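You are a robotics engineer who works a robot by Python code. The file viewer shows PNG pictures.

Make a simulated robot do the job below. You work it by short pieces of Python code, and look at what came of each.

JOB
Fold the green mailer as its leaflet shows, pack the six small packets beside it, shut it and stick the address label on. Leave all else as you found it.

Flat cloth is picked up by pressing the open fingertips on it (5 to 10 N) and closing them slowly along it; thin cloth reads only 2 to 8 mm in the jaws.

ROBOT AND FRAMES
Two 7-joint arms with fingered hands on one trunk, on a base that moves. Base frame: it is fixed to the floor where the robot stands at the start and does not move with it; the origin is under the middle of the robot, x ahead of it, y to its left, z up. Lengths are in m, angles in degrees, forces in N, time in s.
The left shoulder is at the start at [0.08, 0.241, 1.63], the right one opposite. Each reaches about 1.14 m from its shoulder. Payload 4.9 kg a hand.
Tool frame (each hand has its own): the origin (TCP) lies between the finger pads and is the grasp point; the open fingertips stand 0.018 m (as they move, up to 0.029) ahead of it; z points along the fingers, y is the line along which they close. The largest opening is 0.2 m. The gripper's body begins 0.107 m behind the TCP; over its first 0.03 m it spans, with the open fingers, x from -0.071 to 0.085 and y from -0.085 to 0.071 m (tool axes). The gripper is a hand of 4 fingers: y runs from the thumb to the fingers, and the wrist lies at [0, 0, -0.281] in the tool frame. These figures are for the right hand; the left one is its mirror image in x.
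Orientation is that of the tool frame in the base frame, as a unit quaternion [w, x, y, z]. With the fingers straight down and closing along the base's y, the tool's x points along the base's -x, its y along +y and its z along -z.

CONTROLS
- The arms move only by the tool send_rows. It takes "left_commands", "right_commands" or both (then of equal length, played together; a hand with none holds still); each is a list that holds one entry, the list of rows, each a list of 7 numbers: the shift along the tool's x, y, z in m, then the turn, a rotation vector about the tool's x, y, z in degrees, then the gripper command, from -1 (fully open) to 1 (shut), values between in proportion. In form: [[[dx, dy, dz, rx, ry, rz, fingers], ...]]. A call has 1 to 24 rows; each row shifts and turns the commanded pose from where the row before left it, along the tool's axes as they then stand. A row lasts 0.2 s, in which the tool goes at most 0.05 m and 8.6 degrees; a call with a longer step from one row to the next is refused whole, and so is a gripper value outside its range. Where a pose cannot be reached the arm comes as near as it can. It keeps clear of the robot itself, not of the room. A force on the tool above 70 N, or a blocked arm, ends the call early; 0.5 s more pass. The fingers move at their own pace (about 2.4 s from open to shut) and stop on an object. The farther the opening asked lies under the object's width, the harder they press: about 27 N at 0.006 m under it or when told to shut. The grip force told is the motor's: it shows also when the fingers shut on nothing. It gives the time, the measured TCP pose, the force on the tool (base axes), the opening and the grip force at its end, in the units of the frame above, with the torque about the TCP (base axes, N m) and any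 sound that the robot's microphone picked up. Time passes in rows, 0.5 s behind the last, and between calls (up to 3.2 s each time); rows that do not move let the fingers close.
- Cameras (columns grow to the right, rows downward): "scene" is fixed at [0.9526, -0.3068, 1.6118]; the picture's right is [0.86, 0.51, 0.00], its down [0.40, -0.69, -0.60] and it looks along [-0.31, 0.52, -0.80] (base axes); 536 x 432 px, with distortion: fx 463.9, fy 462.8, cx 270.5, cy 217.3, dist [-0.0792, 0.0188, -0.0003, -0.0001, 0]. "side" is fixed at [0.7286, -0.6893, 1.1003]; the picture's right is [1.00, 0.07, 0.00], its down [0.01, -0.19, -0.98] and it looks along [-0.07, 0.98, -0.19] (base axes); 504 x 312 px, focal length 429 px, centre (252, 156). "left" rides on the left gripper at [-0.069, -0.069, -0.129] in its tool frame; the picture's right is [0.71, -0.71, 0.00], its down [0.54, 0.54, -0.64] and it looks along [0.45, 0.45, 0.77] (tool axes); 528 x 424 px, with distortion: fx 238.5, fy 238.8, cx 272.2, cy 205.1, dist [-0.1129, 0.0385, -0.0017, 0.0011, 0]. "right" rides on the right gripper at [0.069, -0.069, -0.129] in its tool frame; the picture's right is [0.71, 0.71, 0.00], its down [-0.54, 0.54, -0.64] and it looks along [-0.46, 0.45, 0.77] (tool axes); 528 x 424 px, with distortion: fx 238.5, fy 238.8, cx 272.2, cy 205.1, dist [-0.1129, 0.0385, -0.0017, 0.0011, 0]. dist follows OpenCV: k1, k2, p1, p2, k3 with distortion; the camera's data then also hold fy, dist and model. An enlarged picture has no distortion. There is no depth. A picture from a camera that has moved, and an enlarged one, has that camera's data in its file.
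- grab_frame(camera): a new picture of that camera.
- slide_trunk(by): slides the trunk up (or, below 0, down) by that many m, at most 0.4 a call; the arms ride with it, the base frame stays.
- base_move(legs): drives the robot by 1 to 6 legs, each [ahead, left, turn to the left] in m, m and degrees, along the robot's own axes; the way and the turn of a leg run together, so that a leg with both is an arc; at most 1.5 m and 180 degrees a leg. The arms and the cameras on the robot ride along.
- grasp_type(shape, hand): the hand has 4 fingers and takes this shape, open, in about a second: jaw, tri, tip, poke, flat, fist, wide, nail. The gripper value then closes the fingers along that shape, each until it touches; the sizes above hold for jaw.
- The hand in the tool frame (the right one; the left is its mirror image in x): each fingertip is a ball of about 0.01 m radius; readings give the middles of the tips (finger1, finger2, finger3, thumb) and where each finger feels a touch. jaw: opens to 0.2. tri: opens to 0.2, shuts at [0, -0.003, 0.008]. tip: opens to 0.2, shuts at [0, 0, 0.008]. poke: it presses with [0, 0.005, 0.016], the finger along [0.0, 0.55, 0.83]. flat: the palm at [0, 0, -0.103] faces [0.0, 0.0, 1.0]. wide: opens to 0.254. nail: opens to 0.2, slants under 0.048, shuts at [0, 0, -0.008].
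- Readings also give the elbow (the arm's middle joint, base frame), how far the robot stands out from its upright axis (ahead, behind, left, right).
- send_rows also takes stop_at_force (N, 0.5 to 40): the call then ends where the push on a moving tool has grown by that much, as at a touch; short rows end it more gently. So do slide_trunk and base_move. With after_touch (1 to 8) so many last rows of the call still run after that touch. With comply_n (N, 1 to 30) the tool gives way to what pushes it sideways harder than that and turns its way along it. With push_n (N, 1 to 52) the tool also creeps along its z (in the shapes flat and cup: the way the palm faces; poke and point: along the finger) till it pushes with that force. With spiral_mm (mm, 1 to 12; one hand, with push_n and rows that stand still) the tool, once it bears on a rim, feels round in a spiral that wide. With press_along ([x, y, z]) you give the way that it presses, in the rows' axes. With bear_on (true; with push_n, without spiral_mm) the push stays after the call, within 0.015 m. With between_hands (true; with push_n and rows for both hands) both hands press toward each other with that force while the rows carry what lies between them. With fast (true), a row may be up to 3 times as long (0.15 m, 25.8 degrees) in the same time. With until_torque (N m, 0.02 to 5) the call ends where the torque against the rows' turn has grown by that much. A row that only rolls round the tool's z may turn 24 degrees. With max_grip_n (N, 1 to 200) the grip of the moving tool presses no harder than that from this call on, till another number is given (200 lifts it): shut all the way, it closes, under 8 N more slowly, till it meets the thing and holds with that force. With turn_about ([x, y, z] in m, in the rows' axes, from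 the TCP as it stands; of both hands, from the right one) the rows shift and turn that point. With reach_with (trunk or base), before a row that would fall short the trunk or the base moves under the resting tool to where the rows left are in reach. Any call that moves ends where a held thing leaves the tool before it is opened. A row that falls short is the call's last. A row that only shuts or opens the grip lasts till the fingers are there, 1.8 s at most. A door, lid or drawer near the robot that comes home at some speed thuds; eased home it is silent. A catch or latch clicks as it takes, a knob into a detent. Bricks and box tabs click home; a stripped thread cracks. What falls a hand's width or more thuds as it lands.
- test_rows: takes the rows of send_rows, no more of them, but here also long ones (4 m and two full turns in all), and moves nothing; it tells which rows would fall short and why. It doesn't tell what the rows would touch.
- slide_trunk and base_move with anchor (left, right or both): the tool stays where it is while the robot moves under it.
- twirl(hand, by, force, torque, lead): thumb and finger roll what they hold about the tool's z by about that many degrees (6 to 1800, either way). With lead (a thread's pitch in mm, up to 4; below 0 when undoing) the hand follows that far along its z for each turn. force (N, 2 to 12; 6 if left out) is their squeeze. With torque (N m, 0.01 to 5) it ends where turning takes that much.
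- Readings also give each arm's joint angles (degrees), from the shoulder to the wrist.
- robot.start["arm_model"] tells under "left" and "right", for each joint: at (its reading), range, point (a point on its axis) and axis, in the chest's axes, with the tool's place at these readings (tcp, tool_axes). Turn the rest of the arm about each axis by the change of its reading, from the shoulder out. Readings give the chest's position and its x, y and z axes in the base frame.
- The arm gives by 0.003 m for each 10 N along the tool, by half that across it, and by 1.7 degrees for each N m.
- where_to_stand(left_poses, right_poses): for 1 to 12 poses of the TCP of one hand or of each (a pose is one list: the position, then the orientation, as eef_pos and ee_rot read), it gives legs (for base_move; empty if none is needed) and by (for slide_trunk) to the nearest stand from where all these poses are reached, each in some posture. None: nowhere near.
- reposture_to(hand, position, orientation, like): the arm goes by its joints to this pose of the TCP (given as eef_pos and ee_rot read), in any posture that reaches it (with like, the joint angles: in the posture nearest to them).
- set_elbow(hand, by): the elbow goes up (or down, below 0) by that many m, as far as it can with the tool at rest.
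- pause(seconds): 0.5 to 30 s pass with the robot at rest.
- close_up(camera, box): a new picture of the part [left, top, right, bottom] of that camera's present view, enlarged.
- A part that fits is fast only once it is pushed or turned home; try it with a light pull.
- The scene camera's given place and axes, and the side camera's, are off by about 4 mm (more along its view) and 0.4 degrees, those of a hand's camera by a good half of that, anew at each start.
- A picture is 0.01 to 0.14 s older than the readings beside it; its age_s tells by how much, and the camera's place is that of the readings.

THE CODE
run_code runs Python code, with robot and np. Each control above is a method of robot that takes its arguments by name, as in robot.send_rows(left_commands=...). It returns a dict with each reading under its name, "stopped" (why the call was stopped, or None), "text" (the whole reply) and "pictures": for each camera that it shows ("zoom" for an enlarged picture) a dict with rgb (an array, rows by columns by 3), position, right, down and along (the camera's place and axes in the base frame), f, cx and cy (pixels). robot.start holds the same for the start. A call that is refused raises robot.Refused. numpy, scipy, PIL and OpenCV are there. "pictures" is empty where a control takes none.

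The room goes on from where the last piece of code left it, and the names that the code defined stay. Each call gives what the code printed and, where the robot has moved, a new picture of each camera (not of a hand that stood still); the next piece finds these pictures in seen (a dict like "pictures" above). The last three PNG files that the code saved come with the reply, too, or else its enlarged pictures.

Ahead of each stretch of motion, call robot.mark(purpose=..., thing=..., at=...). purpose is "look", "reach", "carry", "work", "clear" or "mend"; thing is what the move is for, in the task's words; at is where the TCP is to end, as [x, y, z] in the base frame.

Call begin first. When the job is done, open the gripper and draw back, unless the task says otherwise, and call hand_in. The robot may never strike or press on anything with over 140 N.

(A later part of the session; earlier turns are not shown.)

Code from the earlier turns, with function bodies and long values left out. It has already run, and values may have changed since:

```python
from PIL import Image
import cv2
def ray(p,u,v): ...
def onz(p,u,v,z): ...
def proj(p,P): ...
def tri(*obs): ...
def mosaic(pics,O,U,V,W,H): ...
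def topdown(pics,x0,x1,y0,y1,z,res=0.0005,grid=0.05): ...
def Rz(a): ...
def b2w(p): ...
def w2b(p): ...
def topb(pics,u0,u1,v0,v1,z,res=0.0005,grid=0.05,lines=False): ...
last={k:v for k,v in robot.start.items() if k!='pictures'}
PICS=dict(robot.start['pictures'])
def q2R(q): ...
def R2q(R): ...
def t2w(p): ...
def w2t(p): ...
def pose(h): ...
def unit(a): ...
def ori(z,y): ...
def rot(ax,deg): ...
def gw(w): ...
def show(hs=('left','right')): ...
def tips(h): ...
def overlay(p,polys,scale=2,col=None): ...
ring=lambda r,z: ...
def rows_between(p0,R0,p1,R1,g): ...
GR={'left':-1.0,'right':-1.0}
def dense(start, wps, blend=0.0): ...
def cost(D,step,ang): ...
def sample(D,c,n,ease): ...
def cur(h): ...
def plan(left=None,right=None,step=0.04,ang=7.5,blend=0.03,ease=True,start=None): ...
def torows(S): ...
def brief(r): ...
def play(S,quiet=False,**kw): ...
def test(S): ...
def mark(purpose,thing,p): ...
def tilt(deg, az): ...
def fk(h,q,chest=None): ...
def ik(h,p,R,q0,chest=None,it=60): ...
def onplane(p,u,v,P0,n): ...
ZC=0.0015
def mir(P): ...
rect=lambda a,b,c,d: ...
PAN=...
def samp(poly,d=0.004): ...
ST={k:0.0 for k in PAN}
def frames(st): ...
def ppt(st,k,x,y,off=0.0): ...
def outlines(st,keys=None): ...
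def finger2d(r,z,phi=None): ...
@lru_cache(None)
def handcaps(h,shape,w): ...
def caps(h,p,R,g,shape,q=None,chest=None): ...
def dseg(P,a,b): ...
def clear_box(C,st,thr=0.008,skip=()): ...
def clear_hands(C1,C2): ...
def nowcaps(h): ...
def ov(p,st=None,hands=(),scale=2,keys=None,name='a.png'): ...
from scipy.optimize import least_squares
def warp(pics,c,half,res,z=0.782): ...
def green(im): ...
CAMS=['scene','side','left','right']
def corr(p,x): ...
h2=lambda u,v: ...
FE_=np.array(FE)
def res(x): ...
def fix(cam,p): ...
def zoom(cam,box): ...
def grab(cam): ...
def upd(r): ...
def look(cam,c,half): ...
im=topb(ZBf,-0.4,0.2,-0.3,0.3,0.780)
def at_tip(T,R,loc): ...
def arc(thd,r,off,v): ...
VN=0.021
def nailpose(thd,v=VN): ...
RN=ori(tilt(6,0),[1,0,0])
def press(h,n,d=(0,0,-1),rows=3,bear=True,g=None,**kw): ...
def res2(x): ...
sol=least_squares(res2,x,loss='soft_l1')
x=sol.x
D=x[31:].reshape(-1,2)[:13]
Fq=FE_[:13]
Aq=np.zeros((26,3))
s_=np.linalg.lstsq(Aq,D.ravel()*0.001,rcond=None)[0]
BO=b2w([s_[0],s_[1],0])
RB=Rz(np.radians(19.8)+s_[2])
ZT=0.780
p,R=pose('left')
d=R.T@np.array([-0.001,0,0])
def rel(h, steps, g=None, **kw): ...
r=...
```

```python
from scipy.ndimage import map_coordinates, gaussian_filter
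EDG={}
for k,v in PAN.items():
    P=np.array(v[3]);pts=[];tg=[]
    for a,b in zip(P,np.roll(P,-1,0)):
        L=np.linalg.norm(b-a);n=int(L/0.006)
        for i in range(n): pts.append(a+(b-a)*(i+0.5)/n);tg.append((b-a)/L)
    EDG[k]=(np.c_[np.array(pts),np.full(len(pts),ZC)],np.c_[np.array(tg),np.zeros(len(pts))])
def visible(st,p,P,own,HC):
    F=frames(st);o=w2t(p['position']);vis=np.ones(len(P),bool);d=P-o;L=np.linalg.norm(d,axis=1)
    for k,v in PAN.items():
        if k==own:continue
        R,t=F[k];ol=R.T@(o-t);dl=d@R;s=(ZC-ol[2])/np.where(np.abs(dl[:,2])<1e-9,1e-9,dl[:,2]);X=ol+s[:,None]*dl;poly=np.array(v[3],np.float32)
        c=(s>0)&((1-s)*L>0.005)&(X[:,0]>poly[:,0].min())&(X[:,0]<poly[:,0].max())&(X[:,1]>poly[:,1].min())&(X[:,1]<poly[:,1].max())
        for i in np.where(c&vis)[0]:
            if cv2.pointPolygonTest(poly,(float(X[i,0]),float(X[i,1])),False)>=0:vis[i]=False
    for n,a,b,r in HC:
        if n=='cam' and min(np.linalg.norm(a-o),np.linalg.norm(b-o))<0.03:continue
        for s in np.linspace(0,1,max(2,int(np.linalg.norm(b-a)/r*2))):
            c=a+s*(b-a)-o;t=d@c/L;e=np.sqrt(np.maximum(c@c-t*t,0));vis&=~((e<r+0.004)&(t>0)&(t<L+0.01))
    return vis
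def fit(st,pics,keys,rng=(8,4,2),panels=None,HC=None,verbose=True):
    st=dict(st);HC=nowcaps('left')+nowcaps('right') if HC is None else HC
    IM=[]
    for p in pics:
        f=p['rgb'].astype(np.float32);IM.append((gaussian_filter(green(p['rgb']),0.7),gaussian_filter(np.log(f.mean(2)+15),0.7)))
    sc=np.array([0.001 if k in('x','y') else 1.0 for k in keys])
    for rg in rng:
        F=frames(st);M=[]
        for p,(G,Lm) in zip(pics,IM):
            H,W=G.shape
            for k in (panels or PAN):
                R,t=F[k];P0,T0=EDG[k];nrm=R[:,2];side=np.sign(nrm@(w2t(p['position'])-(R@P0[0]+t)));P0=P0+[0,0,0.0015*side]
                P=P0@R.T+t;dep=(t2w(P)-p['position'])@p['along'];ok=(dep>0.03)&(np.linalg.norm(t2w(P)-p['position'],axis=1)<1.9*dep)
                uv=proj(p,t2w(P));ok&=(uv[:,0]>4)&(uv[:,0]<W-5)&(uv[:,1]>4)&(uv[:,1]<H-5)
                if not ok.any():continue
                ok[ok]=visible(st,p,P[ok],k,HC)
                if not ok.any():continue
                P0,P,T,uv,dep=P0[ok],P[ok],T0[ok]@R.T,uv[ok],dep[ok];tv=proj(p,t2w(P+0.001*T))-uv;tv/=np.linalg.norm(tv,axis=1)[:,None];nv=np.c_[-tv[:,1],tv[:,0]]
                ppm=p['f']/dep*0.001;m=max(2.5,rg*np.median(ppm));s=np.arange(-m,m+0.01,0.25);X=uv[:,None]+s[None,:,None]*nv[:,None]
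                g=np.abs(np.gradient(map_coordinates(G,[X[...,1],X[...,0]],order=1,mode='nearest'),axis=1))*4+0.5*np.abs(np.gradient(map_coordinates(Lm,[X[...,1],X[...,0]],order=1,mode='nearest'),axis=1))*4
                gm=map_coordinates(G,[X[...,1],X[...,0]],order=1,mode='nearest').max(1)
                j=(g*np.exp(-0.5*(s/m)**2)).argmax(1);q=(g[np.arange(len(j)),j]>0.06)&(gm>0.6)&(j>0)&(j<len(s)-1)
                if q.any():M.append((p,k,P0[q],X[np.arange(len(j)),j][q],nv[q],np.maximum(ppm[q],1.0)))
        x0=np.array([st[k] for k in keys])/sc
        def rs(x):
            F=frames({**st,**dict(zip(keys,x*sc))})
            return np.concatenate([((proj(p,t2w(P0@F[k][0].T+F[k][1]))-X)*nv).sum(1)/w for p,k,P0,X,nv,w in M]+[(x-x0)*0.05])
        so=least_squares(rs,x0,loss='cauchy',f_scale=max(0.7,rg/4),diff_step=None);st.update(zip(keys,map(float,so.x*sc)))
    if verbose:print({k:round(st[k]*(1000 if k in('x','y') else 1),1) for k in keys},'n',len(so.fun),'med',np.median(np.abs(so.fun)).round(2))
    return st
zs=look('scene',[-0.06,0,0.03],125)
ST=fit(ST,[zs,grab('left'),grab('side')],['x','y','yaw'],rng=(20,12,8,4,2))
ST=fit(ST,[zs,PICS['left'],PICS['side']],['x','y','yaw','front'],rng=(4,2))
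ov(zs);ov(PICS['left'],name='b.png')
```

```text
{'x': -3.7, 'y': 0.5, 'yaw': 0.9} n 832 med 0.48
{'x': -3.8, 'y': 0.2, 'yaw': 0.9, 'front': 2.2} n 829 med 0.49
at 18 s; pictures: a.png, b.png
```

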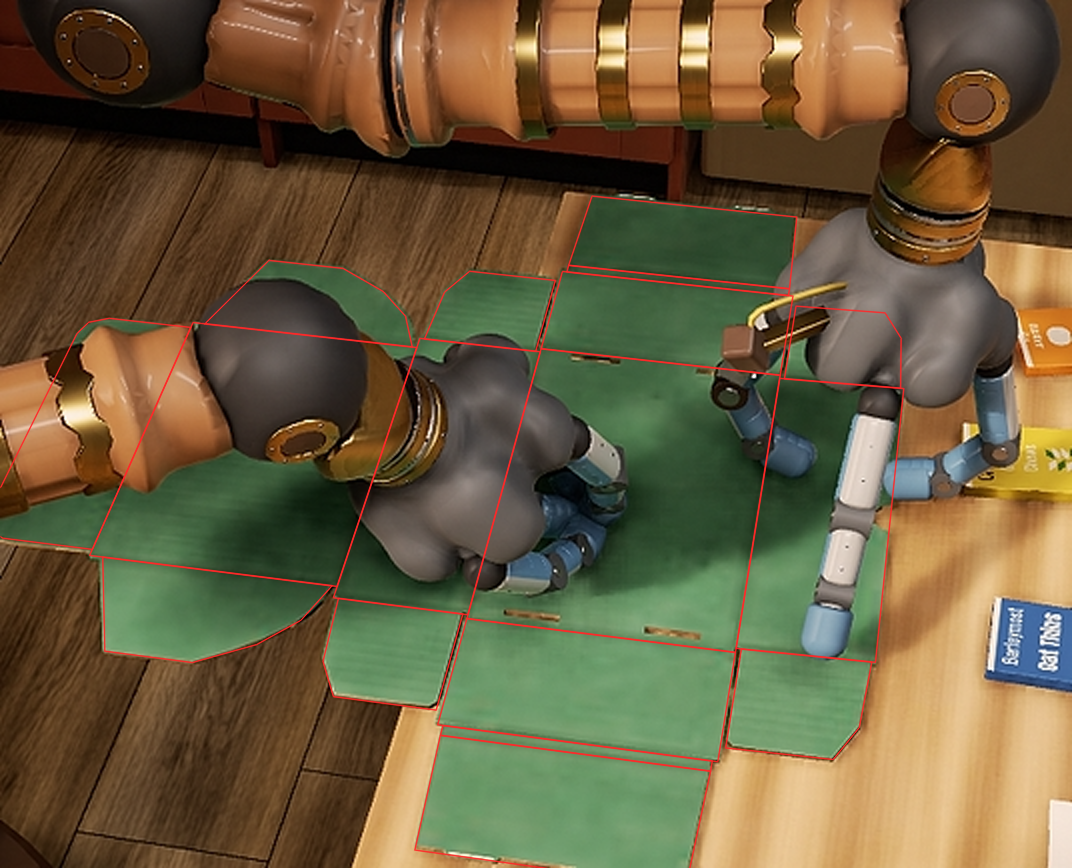

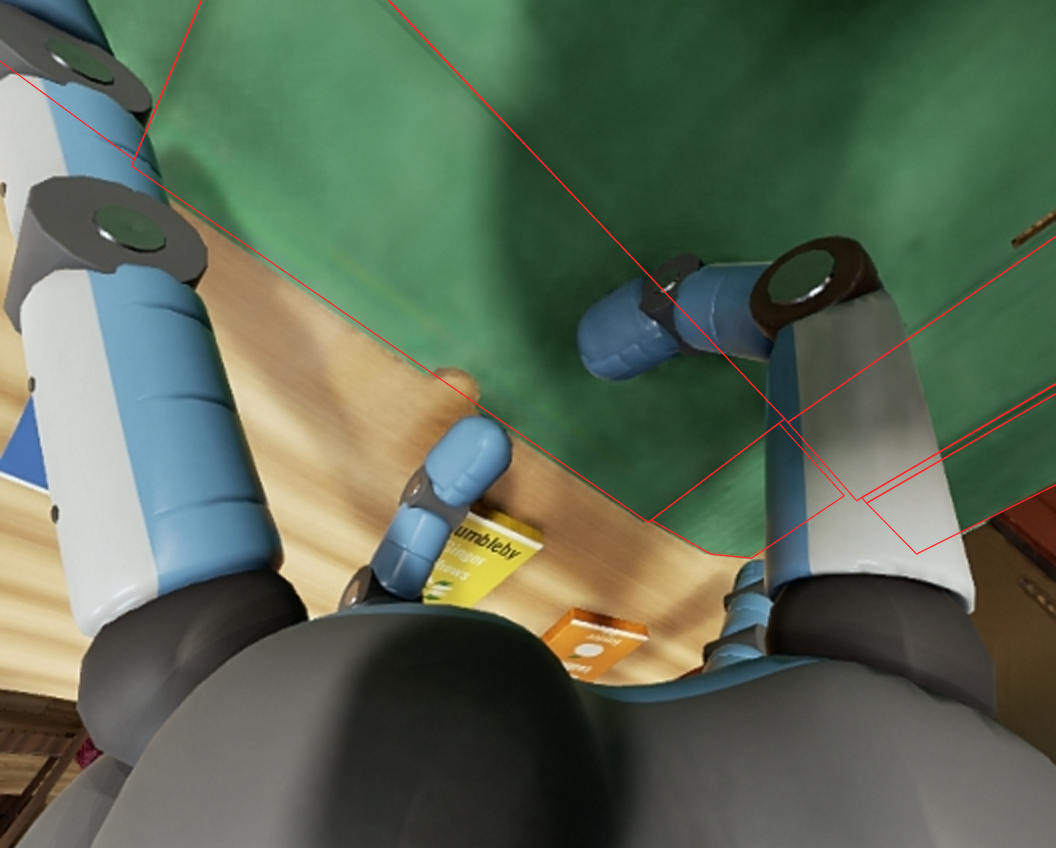

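```python
za2=zoom('side',[215,170,299,222])
zq=look('scene',[0.11,-0.14,0],45)
zr=look('right',[0.11,-0.1,0],130)
s2=fit(ST,[za2,zq],['x','y','yaw','front'],rng=(3,2))
```

```text
{'x': -2.9, 'y': 0.9, 'yaw': 0.8, 'front': 0.4} n 220 med 0.38
at 18 s; pictures: 080_zoom.png, 082_zoom.png, 084_zoom.png
```

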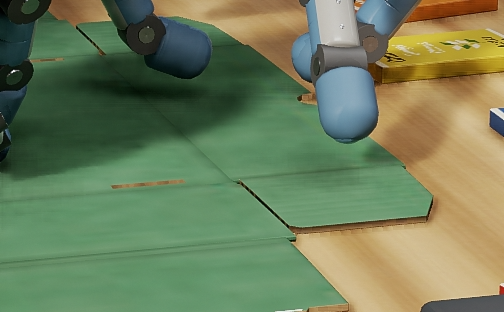

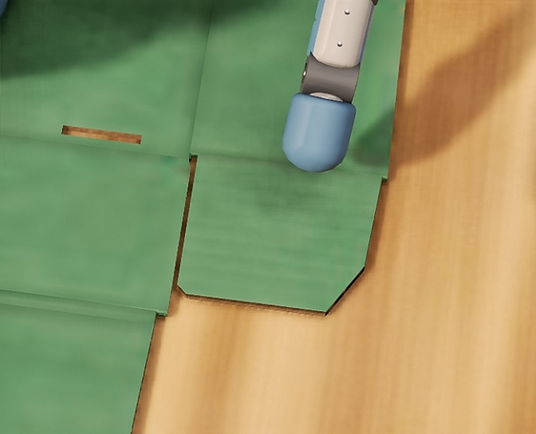

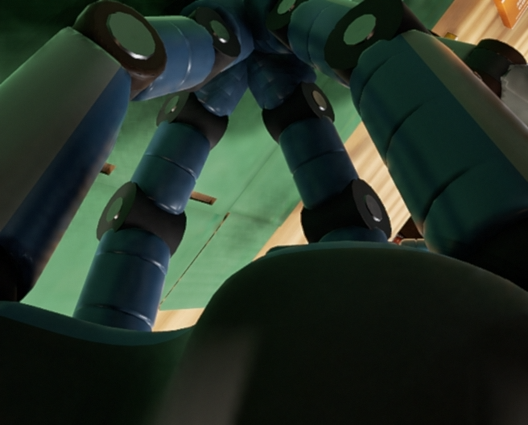

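```python
import glob,os
fs=sorted(glob.glob('*.png'));print(fs[-60:])
im=Image.open('066_zoom.png');print(im.info)
```

```text
['a.png', 'b.png', 'c.png', 'leaf.png', 'leaf2.png', 'top.png', 'topall.png', 'topb.png']
Traceback (most recent call last):
  File "code28", line 3, in <module>
    im=Image.open('066_zoom.png');print(im.info)
FileNotFoundError: [Errno 2] No such file or directory: '066_zoom.png'
at 18 s; pictures: none, as the robot has not moved
```

```python
ST.update(x=-0.003,y=0.0005,yaw=0.85,front=0.0)
WT=0.11;f2t=lambda w:[0,w/2+0.01,0.008]
b_,K_,J_,T_=finger2d(WT/2+0.01,0.008);print('slant',np.degrees(np.arctan2(J_[0]-T_[0],T_[1]-J_[1])))
RL=ori(tilt(19,0),[1,0,0]);pL=at_tip([0.176,VN+0.0,0.032],RL,f2t(WT))
pR,RH=pose('right');pB=np.array([-0.142,-0.04,0.0225])
mark('mend','back wall of the green mailer (tip the front up)',pB)
S=plan(left=[(pose('left')[0]+[0.004,0,0.02],RN,gw(0.05)),(pL,RL,gw(WT))],right=[(pR+[-0.005,0,0.025],RH,1.0),(pB+[0.005,0,0.025],RH,1.0),(pB+[0,0,0.011],RH,1.0)],step=0.02,blend=0.012)
test(S);print(clear_box(caps('left',pL,RL,gw(WT),'nail'),ST,0.05))
r=play(S)
r=play(plan(right=[(pB,RH,1.0)],step=0.003))
show();print(tips('left'))
z1=look('side',[0.1,0,0.02],60)
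```

```text
slant 38.00000000000001
every row is in reach
left fingertips at the last pose, as now bent (base frame): [[0.711, 0.374, 0.853], [0.688, 0.518, 0.839], [0.615, 0.647, 0.853], [0.635, 0.499, 0.858]]
right fingertips at the last pose, as now bent (base frame): [[0.432, 0.378, 0.805], [0.445, 0.373, 0.804], [0.444, 0.363, 0.797], [0.432, 0.366, 0.798]]
{'f2m:front': 9, 'f2d:front': 9, 'f2t:front': 9, 'f2m:table': 9, 'f2d:table': 9, 'f2t:table': 9}
t 20.8 stopped: None | left joints allow a turn about the tool's z of: [180.0, -190.0] | right joints allow a turn about the tool's z of: [150.0, -200.0]
t 21.3 stopped: None | right joints allow a turn about the tool's z of: [150.0, -200.0]
left p [0.1191 0.022  0.0603] z [-0.32 -0.   -0.95] y [ 0.95 -0.   -0.32] F [-0.  -0.6  0.2] w 0.109 gf 0.0 nail
   q [26.7, 38.2, -5.2, 55.7, 2.3, -112.2, -3.3] elbow [-0.212 -0.005  0.345]
right p [-0.1413 -0.0391  0.0236] z [ 0.37  0.53 -0.76] y [0.89 0.03 0.46] F [0.8 0.4 0.8] w 0.0004 gf 27.2 jaw
   q [-47.3, 8.9, -8.8, 87.6, 14.8, -58.2, 23.8] elbow [-0.583 -0.437  0.236]
[[ 0.1235 -0.1225  0.072 ]
 [ 0.1771  0.0224  0.0318]
 [ 0.1237  0.1683  0.0727]
 [ 0.0546  0.0224  0.0734]]
at 21 s; pictures: scene, right, left, side, 089_zoom.png
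```

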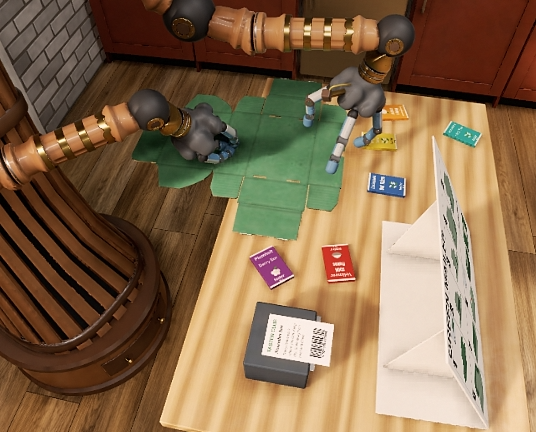

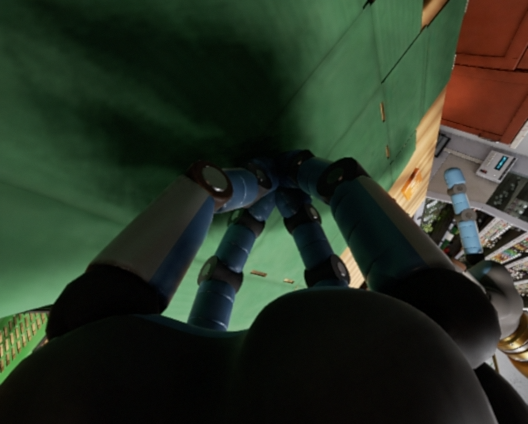

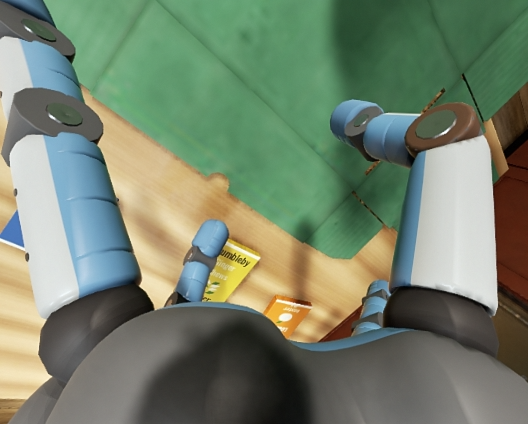

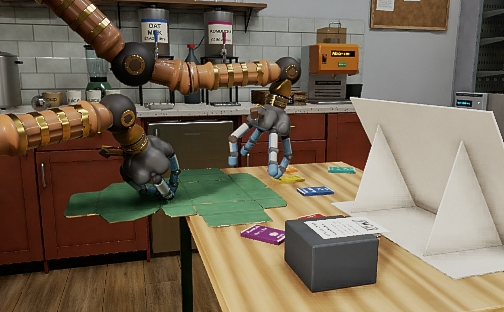

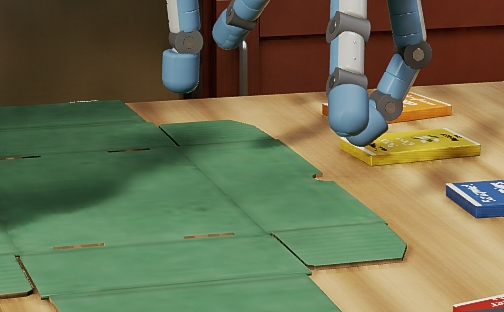

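```python
ST.update(pitch=0.0,roll=0.0,z=0.0);PIV={'u':-0.098,'v':0.0}
def frames(st):
    F={}
    for k,(par,hp,d,poly) in PAN.items():
        if par is None:
            R=Rz(np.radians(st['yaw']));t=np.array([st['x'],st['y'],0.0]);Rp=rot([0,-1,0],st.get('pitch',0))@rot([1,0,0],st.get('roll',0));c=np.array([PIV['u'],PIV['v'],0])
            F[k]=(Rp@R,Rp@(t-c)+c+[0,0,st.get('z',0)*0.001]);continue
        R,t=F[par];Rj=rot(np.cross([d[0],d[1],0],[0,0,1]),st[k]);h=np.array([hp[0],hp[1],ZC])
        F[k]=(R@Rj,R@(h-Rj@h)+t)
    return F
r=rel('right',[[0,0,-0.002]]*2)
show(['right'])
z1=look('side',[-0.1,0,0.0],125);zs=look('scene',[-0.08,0,0.0],125)
ST=fit({**ST,'pitch':3},[z1,zs,grab('left')],['x','y','yaw','pitch','back','lid'],rng=(14,10,6,3,2))
ov(z1)
```

```text
t 22.2 stopped: None | right joints allow a turn about the tool's z of: [150.0, -200.0]
right p [-0.142  -0.0391  0.0185] z [ 0.37  0.53 -0.76] y [0.89 0.03 0.46] F [ 0.9 -0.4  1.3] w 0.0004 gf 27.1 jaw
   q [-47.3, 8.8, -8.8, 87.2, 14.9, -57.7, 23.6] elbow [-0.583 -0.435  0.234]
{'x': -3.7, 'y': 0.9, 'yaw': 0.9, 'pitch': 6.3, 'back': -1.3, 'lid': -0.2} n 915 med 0.47
at 22 s; pictures: scene, right, side, a.png
```

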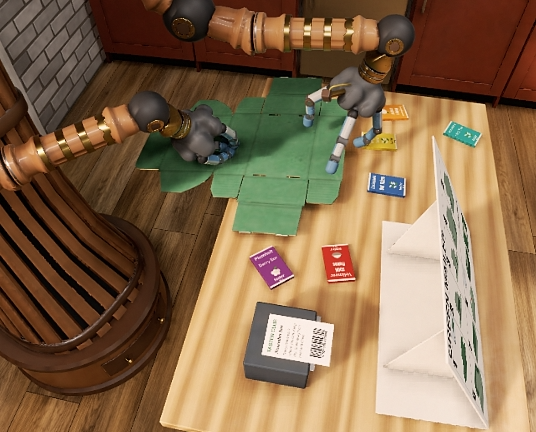

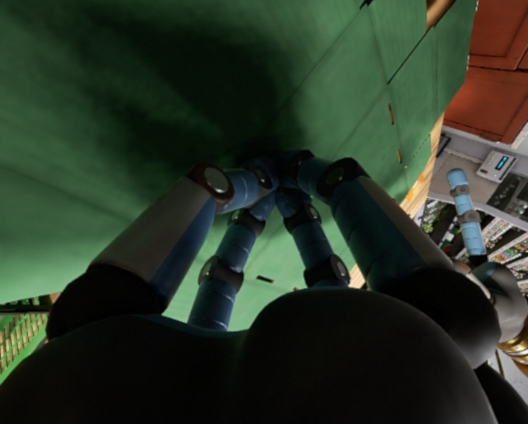

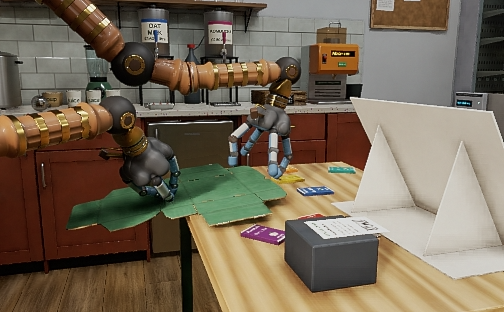

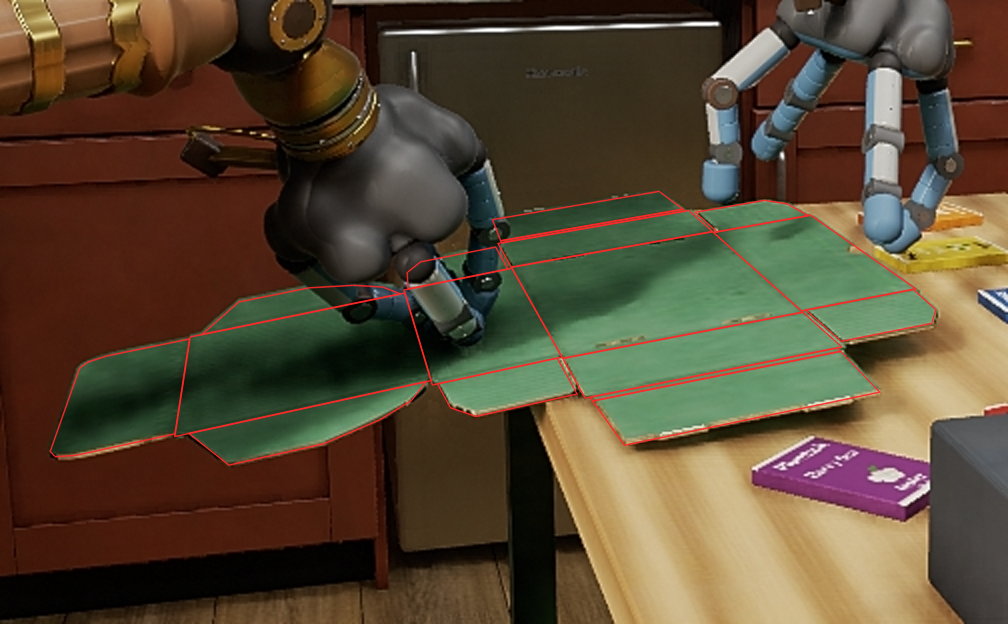

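```python
pL=at_tip([0.143,VN+0.002,0.0135],RL,f2t(WT))
print(ppt({**ST,'pitch':8},'front',0.155,VN,-0.0015),clear_box(caps('left',pL,RL,gw(WT),'nail'),{**ST,'pitch':8},0.02))
mark('reach','front wall of the green mailer',pL)
pR,RH=pose('right')
r=play(plan(left=[(at_tip([0.168,VN+0.001,0.016],RL,f2t(WT)),RL,gw(WT)),(pL,RL,gw(WT))],right=[(pR+[0,0,-0.0015],RH,1.0)],step=0.01,blend=0.008))
show();print(tips('left'))
z1=look('side',[0.1,0,0.02],60)
```

```text
[0.1485 0.0245 0.0346] {'f1d:front': 9, 'f1t:front': 9, 'f2m:front': 3, 'f2d:front': 1, 'f2t:front': 9, 'f3d:eFL': 9, 'f3t:eFL': 9, 'f1d:eFR': 9, 'f1t:eFR': 9, 'f2m:table': 9, 'f2d:table': 3, 'f2t:table': 4}
t 23.9 stopped: None | left joints allow a turn about the tool's z of: [190.0, -190.0] | right joints allow a turn about the tool's z of: [150.0, -200.0]
left p [0.0823 0.0241 0.0439] z [-0.33  0.   -0.94] y [ 0.94  0.   -0.33] F [-0.7  0.1 -0.5] w 0.109 gf 0.1 nail
   q [27.4, 32.6, -5.4, 62.6, 1.6, -114.0, -3.5] elbow [-0.245 -0.005  0.318]
right p [-0.1415 -0.0404  0.0186] z [ 0.37  0.53 -0.76] y [0.89 0.03 0.46] F [ 0.8 -0.1  0.3] w 0.0004 gf 26.4 jaw
   q [-47.3, 8.9, -8.8, 86.9, 14.9, -57.5, 23.7] elbow [-0.582 -0.436  0.233]
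[[ 0.0866 -0.1204  0.0546]
 [ 0.1401  0.0247  0.015 ]
 [ 0.0871  0.1704  0.0573]
 [ 0.018   0.0245  0.0574]]
at 24 s; pictures: scene, left, side, 100_zoom.png
```

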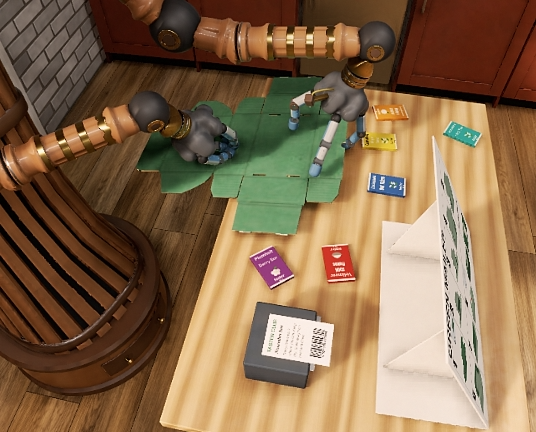

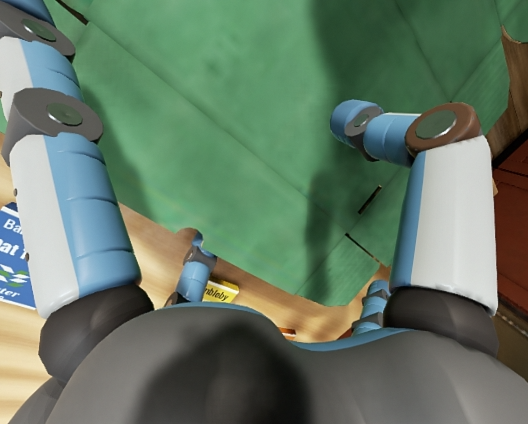

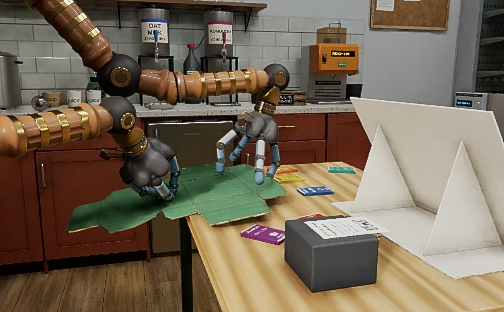

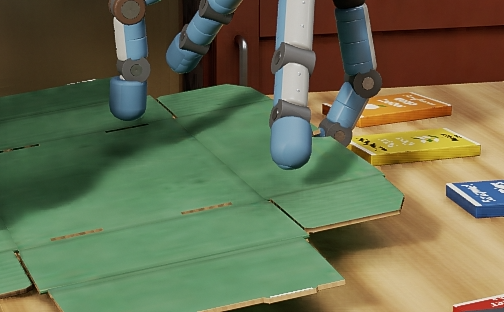

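```python
ST=fit(ST,[z1,grab('left')],['x','y','yaw','pitch'],rng=(6,3,2))
def wallpose(thd,v=0.03):
    w=np.interp(thd,[25,60,90],[0.11,0.09,0.062]);R=ori(tilt(np.interp(thd,[25,60,100],[18,12,6]),0),[1,0,0])
    T=arc(thd,np.interp(thd,[25,60,90],[0.064,0.066,0.066]),0.0115,v)+[ST['x'],0,0]
    return at_tip(T,R,f2t(w)),R,gw(w)
pR,RH=pose('right');pH=np.array([-0.04,-0.05,0.0245]);CH=caps('right',pH,RH,1,'jaw');s0={**ST,'pitch':0,'back':0,'lid':0}
print(clear_hands(nowcaps('left'),CH));qL=last['left_joint angles']
for thd in[25,40,60,75,90,105,120]:
    p,R,g=wallpose(thd);qL,e=ik('left',p,R,qL);C=caps('left',p,R,g,'nail',qL)
    print(' ',thd,p,round(e,4),clear_hands(C,CH),clear_box(C,{**s0,'front':thd},0.006))
mark('work','base of the green mailer (hold it down)',pH)
r=play(plan(right=[(pR+[0.005,0,0.025],RH,1.0),(pH+[-0.01,0,0.03],RH,1.0),(pH+[0,0,0.012],RH,1.0)],step=0.02,blend=0.012))
r=press('right',18,rows=6)
show();print(tips('left'))
z1=look('side',[0.1,0,0.02],60)
```

```text
{'x': -2.1, 'y': -1.0, 'yaw': 0.8, 'pitch': 7.2} n 295 med 0.48
(62, 'thd/f2m')
  25 [0.0784 0.03   0.0458] 0.0001 (65, 'thd/f1m') {'f2m:front': -1, 'f2d:front': -5, 'f2t:front': 0}
  40 [0.0756 0.03   0.0582] 0.0003 (67, 'thm/f1m') {'f2m:front': 4, 'f2d:front': -2, 'f2t:front': 0}
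  60 [0.0657 0.03   0.0722] 0.0 (62, 'f1d/f2p') {'f2d:front': -1, 'f2t:front': 0}
  75 [0.0572 0.03   0.0783] 0.0 (54, 'f1d/f2p') {'f2d:front': 0, 'f2t:front': 1}
  90 [0.0468 0.03   0.0808] 0.0 (44, 'f1d/f2p') {'f2d:front': 2, 'f2t:front': 2}
  105 [0.029  0.03   0.0805] 0.0 (26, 'f1m/f2p') {'f2d:front': 3, 'f2t:front': 1}
  120 [0.0119 0.03   0.0766] 0.0 (10, 'f1m/f2p') {'f2d:front': 3, 'f2t:front': 1}
t 26.0 stopped: None | right joints allow a turn about the tool's z of: [170.0, -340.0]
t 27.5 stopped: None | left_mean force: [0.32, 0.24, -2.27] | left_touch: [-, [-0.0002, 0.0684, -0.0088], -, -] | right_mean force: [-0.62, -1.58, 8.97] | right_still pressing with: 18 | right joints allow a turn about the tool's z of: [170.0, -340.0]
left p [0.0817 0.0231 0.0412] z [-0.34  0.   -0.94] y [ 0.94  0.   -0.34] F [ 0.8  0.5 -3.9] w 0.111 gf 0.0 nail
   q [27.3, 32.9, -5.4, 61.7, 1.6, -114.0, -3.4] elbow [-0.242 -0.     0.317]
right p [-0.0377 -0.0499  0.0241] z [ 0.38  0.53 -0.76] y [0.88 0.03 0.46] F [-3.5 -2.2 16.8] w 0.0004 gf 26.9 jaw
   q [-43.4, 19.8, -7.2, 72.5, 20.9, -55.1, 15.5] elbow [-0.507 -0.41   0.262]
[[ 0.0862 -0.1214  0.0518]
 [ 0.1421  0.0234  0.0106]
 [ 0.0867  0.1694  0.0546]
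 [ 0.0175  0.0235  0.0554]]
at 28 s; pictures: scene, right, side, 106_zoom.png
```

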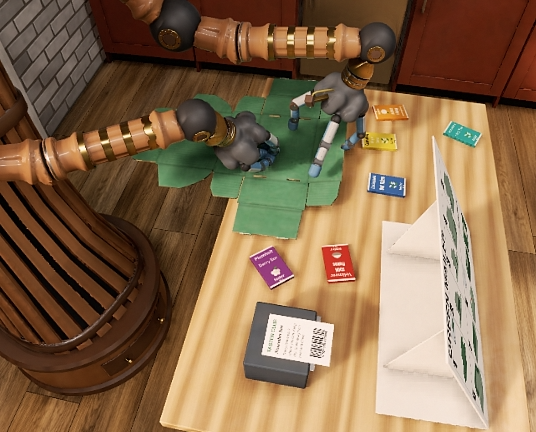

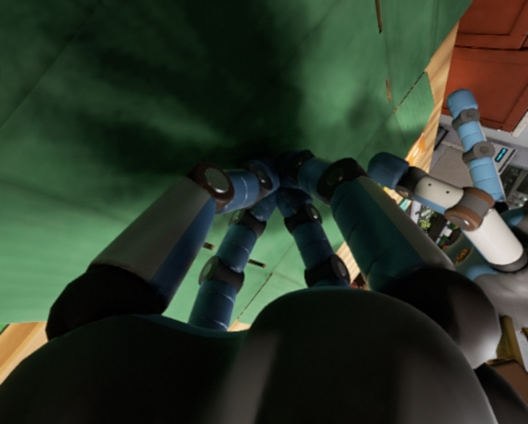

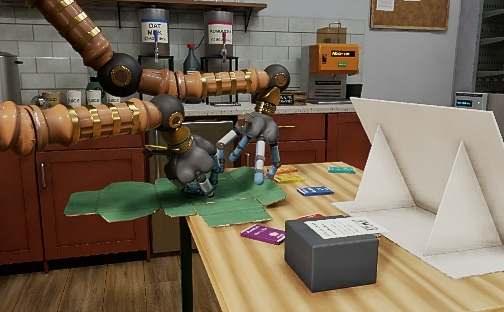

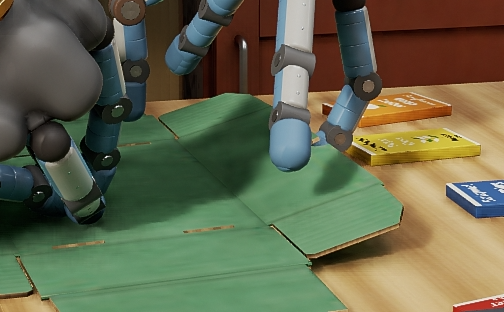

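```python
z2=look('side',[-0.1,0,0.0],125)
ST=fit({**ST,'pitch':0,'front':17,'back':0,'lid':0},[z1,z2,grab('left')],['x','y','yaw','pitch','front','back'],rng=(8,4,2))
r=press('right',24,rows=2)
mark('work','front wall of the green mailer',wallpose(100)[0])
r=play(plan(left=[wallpose(t) for t in(25,32,40,50,60)],step=0.012,blend=0.004));show(['left'])
r=play(plan(left=[wallpose(t) for t in(70,80,90,100)],step=0.012,blend=0.004));show()
z1=look('side',[0.05,0,0.04],70)
ST=fit({**ST,'front':98},[z1,grab('left'),look('scene',[0,0,0.0],100)],['x','y','yaw','pitch','front'],rng=(10,6,3,2));ov(z1)
```

```text
{'x': -3.5, 'y': -2.4, 'yaw': 0.9, 'pitch': 2.2, 'front': 12.7, 'back': 1.8} n 718 med 0.29
t 28.2 stopped: None | left_mean force: [-0.19, 0.55, -3.9] | left_touch: [-, [-0.0002, 0.0672, -0.0085], -, -] | right_mean force: [-3.24, -4.19, 19.68] | right_still pressing with: 24 | right joints allow a turn about the tool's z of: [170.0, -340.0]
t 29.8 stopped: None | left_touch: [-, [0.0005, 0.0557, 0.006], -, -] | right_still pressing with: 24 | left joints allow a turn about the tool's z of: [200.0, -170.0]
left p [0.0635 0.03   0.0733] z [-0.2  -0.   -0.98] y [ 0.98  0.   -0.2 ] F [ 1.3 -0.1 -0.5] w 0.0955 gf 0.1 nail
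   q [43.9, 27.4, -27.4, 79.6, 13.5, -115.4, 3.7] elbow [-0.291  0.045  0.292]
t 31.2 stopped: None | left_touch: [-, [0.0006, 0.0332, 0.0032], -, -] | right_still pressing with: 24 | left joints allow a turn about the tool's z of: [210.0, -170.0]
left p [0.0343 0.0296 0.0824] z [-0.1  -0.   -0.99] y [ 0.99 -0.01 -0.1 ] F [ 2.4  0.5 -0.1] w 0.0573 gf 0.0 nail
   q [49.5, 20.8, -30.7, 91.5, 11.4, -115.1, 2.5] elbow [-0.34   0.04   0.264]
right p [-0.0401 -0.05    0.0214] z [ 0.38  0.53 -0.76] y [0.88 0.03 0.47] F [-5.3 -0.6 23.3] w 0.0004 gf 26.8 jaw
   q [-43.3, 19.9, -7.2, 71.9, 21.3, -54.5, 15.1] elbow [-0.507 -0.41   0.262]
{'x': -5.0, 'y': 0.2, 'yaw': 1.3, 'pitch': 1.5, 'front': 88.1} n 676 med 0.67
at 31 s; pictures: scene, left, side, a.png
```

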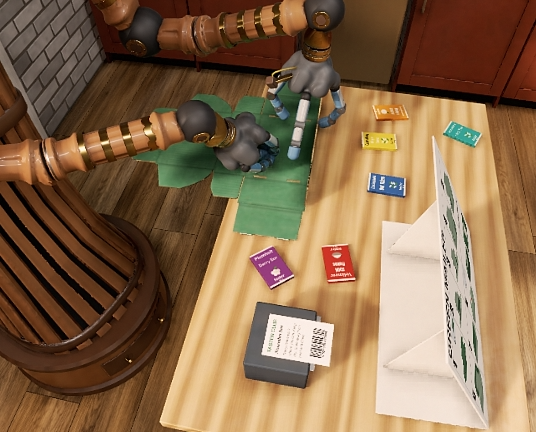

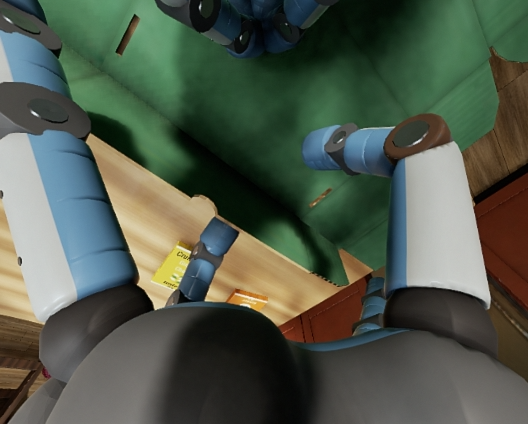

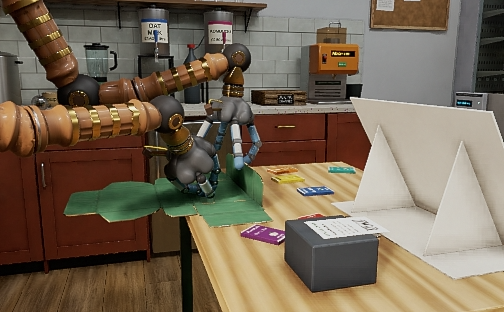

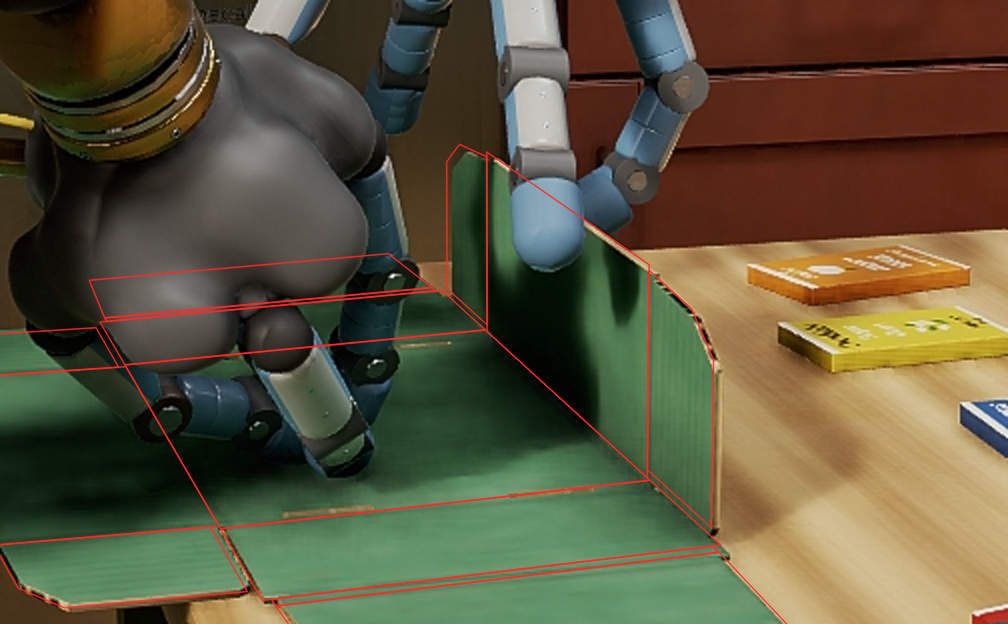

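```python
print(tips('left'),last['left_fingertips'])
zs=look('scene',[0,0,0.0],100)
for f0 in (90,96):
    s=fit({**ST,'front':f0,'pitch':0,'back':0},[z1,zs],['x','y','yaw','front'],rng=(6,3,2))
ov(zs,s);ov(grab('left'),s,name='b.png')
r=upd(robot.pause(seconds=0.5));brief(r)
```

```text
[[ 0.0341 -0.1121  0.0931]
 [ 0.0742  0.0292  0.076 ]
 [ 0.0357  0.1684  0.09  ]
 [-0.0037  0.0293  0.0863]] [[-0.1417, -0.0003, -0.0103], [-0.0001, 0.0404, 0.0022], [0.1388, -0.0003, -0.008], [-0.0005, -0.0382, 0.0001]]
{'x': -4.1, 'y': 1.2, 'yaw': 1.2, 'front': 90.5} n 480 med 0.56
{'x': -5.1, 'y': 2.2, 'yaw': 1.5, 'front': 90.2} n 481 med 0.6
t 32.0 stopped: None | left_mean force: [1.96, 1.35, 0.66] | left_touch: [-, [-0.0003, 0.0374, 0.0029], -, -] | right_mean force: [-5.35, -2.22, 23.95] | right_still pressing with: 24
at 32 s; pictures: scene, side, a.png, b.png
```

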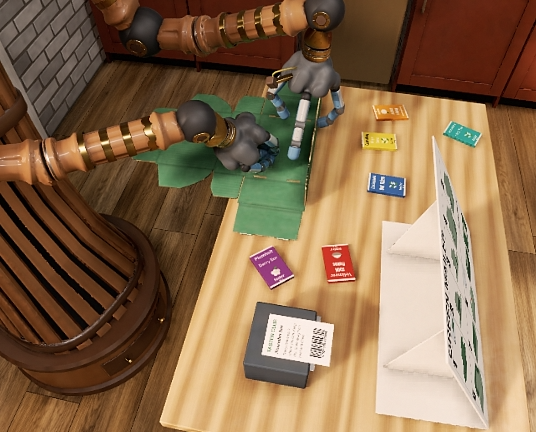

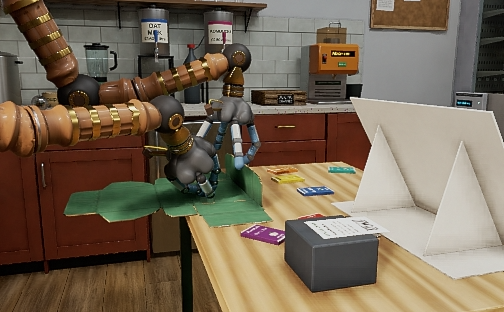

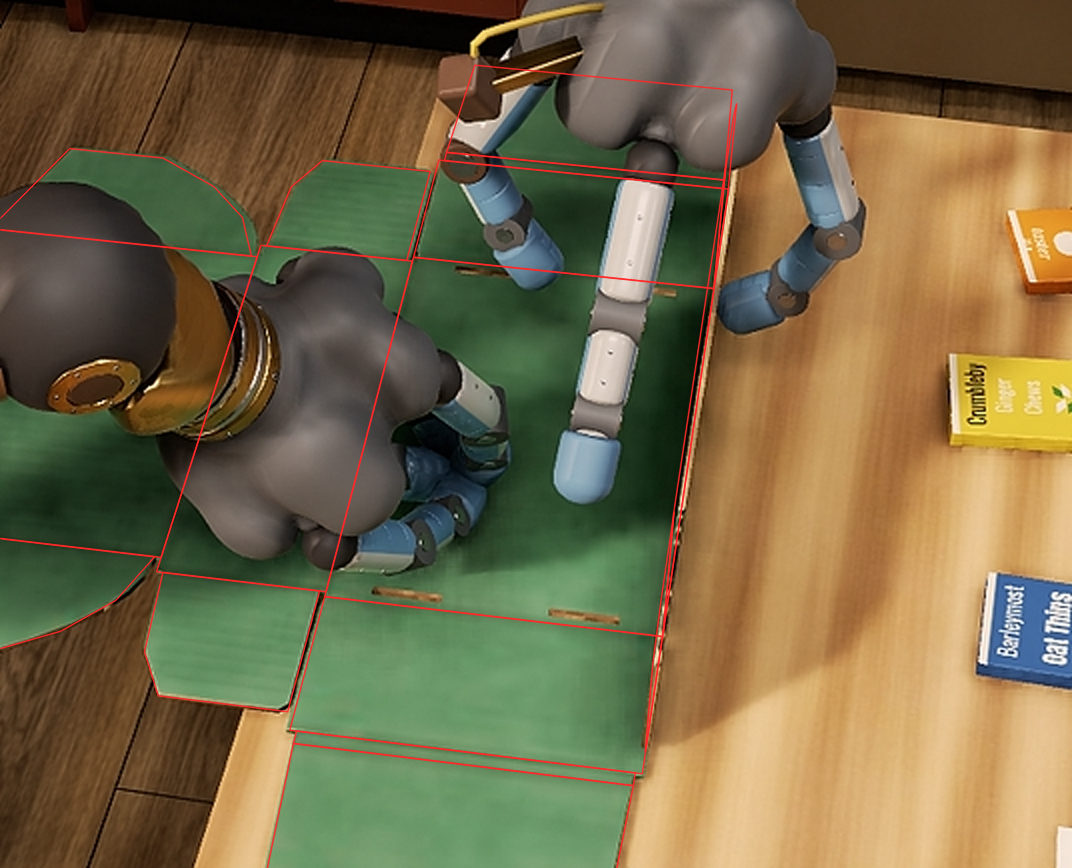

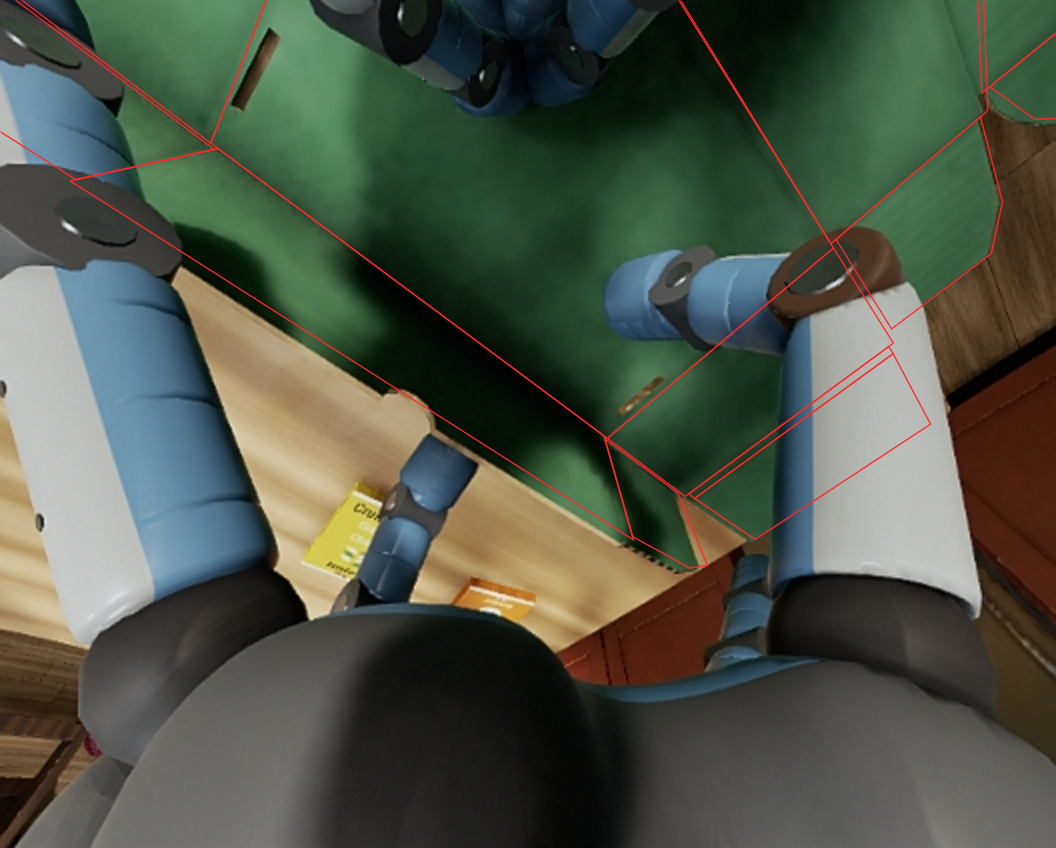

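```python
za_=look('scene',[0.07,0.03,0.07],44)
zb_=look('left',[0.072,0.03,0.076],50)
T=tips('left')[1];print(T)
a=np.linspace(0,2*np.pi,37)
def circ(p,c,r):
    return t2w(c)+r*(np.cos(a)[:,None]*p['right']+np.sin(a)[:,None]*p['down'])
Image.fromarray(overlay(za_,[circ(za_,T,0.01)]+outlines(s,['front','eFL','eFR']))).save('a.png')
Image.fromarray(overlay(zb_,[circ(zb_,T,0.01)]+outlines(s,['front','eFL','eFR']))).save('b.png')
```

```text
[0.0804 0.0292 0.0755]
at 33 s; pictures: a.png, b.png
```

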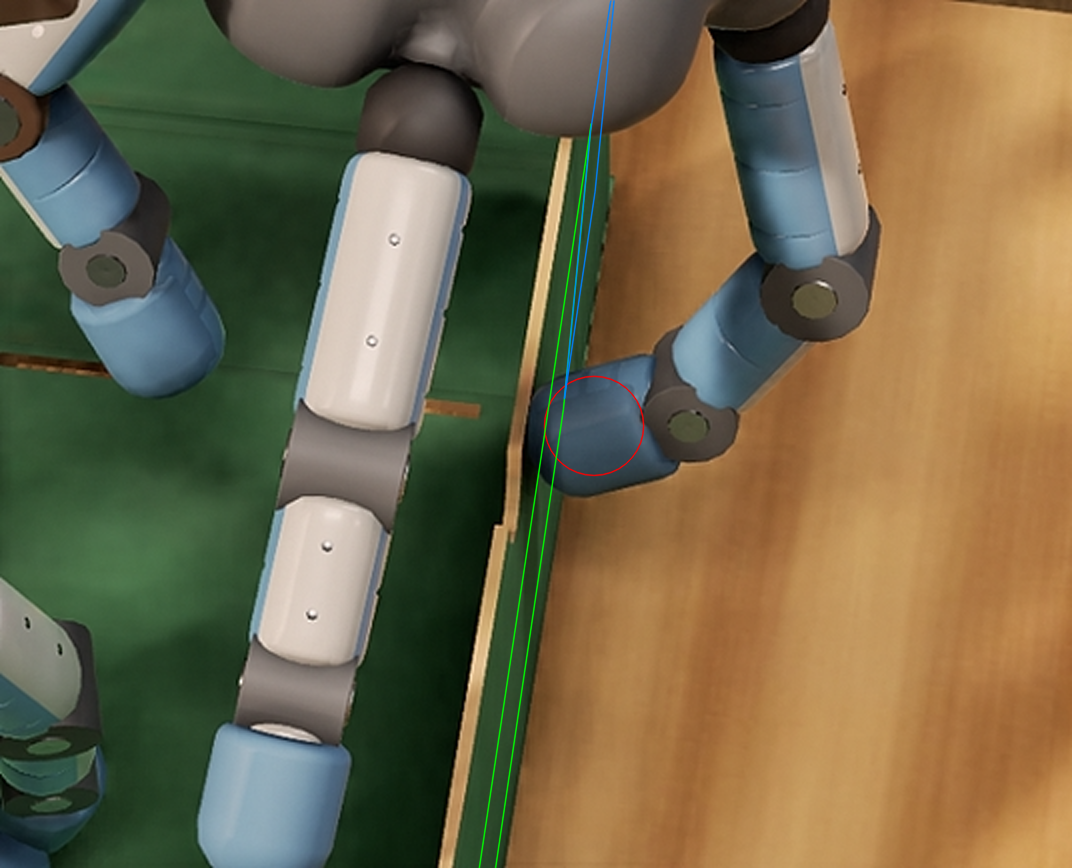

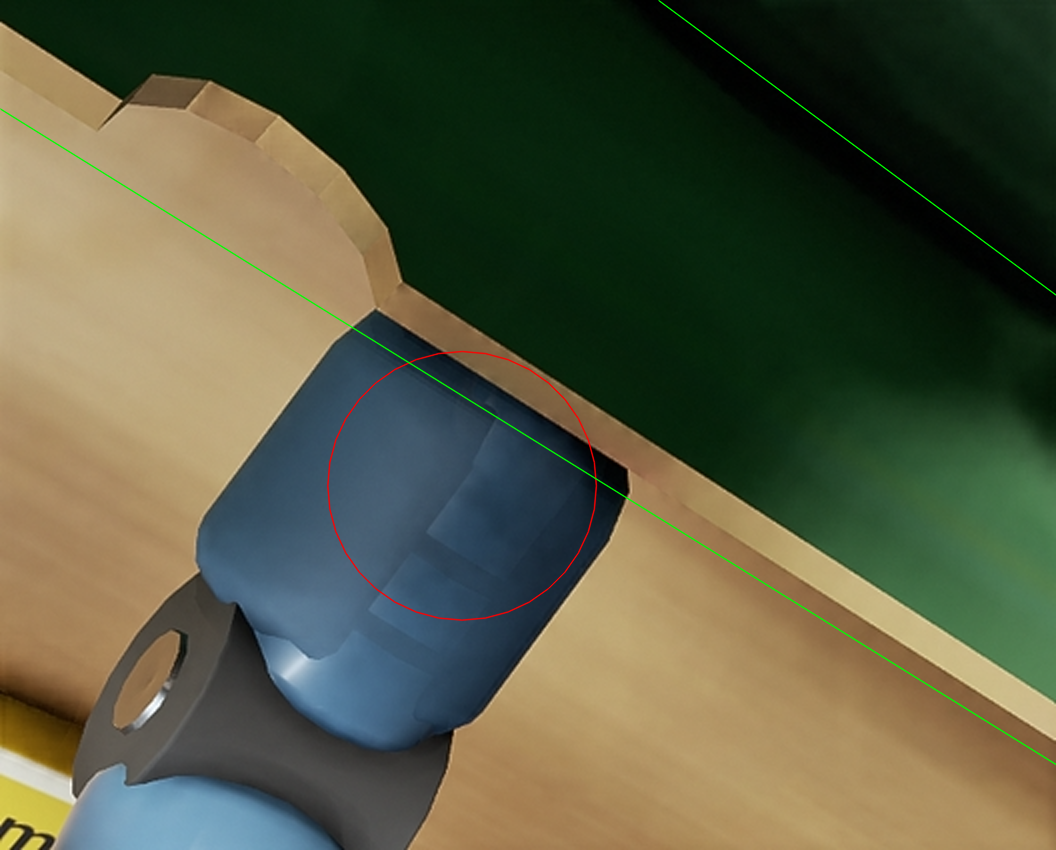

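```python
mark('work','front wall of the green mailer',pose('left')[0]+[0.025,0,-0.012])
r=rel('left',[[0.005,0,-0.001],[0.007,0,-0.003],[0.007,0,-0.004],[0.006,0,-0.004]]);show(['left']);print(tips('left')[1])
zs=look('scene',[0.06,0.0,0.04],70);z1=look('side',[0.07,-0.05,0.04],60)
for f0 in (75,85,93):
    s=fit({**ST,'front':f0,'pitch':0,'back':0},[z1,zs,grab('left')],['x','y','yaw','front'],rng=(6,3,2))
ov(zs,s);ov(z1,s,name='b.png')
```

```text
t 34.6 stopped: None | left_touch: [-, [0.0003, 0.033, 0.0005], -, -] | right_still pressing with: 24 | left joints allow a turn about the tool's z of: [210.0, -180.0]
left p [0.0613 0.029  0.0693] z [-0.1  0.  -1. ] y [ 1.   -0.01 -0.1 ] F [ 0.8  0.1 -0.2] w 0.0622 gf 0.0 nail
   q [47.7, 23.5, -30.2, 86.0, 12.4, -111.8, 3.1] elbow [-0.322  0.042  0.275]
[0.1024 0.0288 0.0624]
{'x': -3.4, 'y': -0.8, 'yaw': 1.1, 'front': 72.5} n 588 med 0.56
{'x': -3.4, 'y': -0.4, 'yaw': 1.1, 'front': 87.6} n 452 med 0.63
{'x': -3.3, 'y': 0.5, 'yaw': 1.1, 'front': 90.6} n 428 med 0.55
at 35 s; pictures: scene, left, side, a.png, b.png
```

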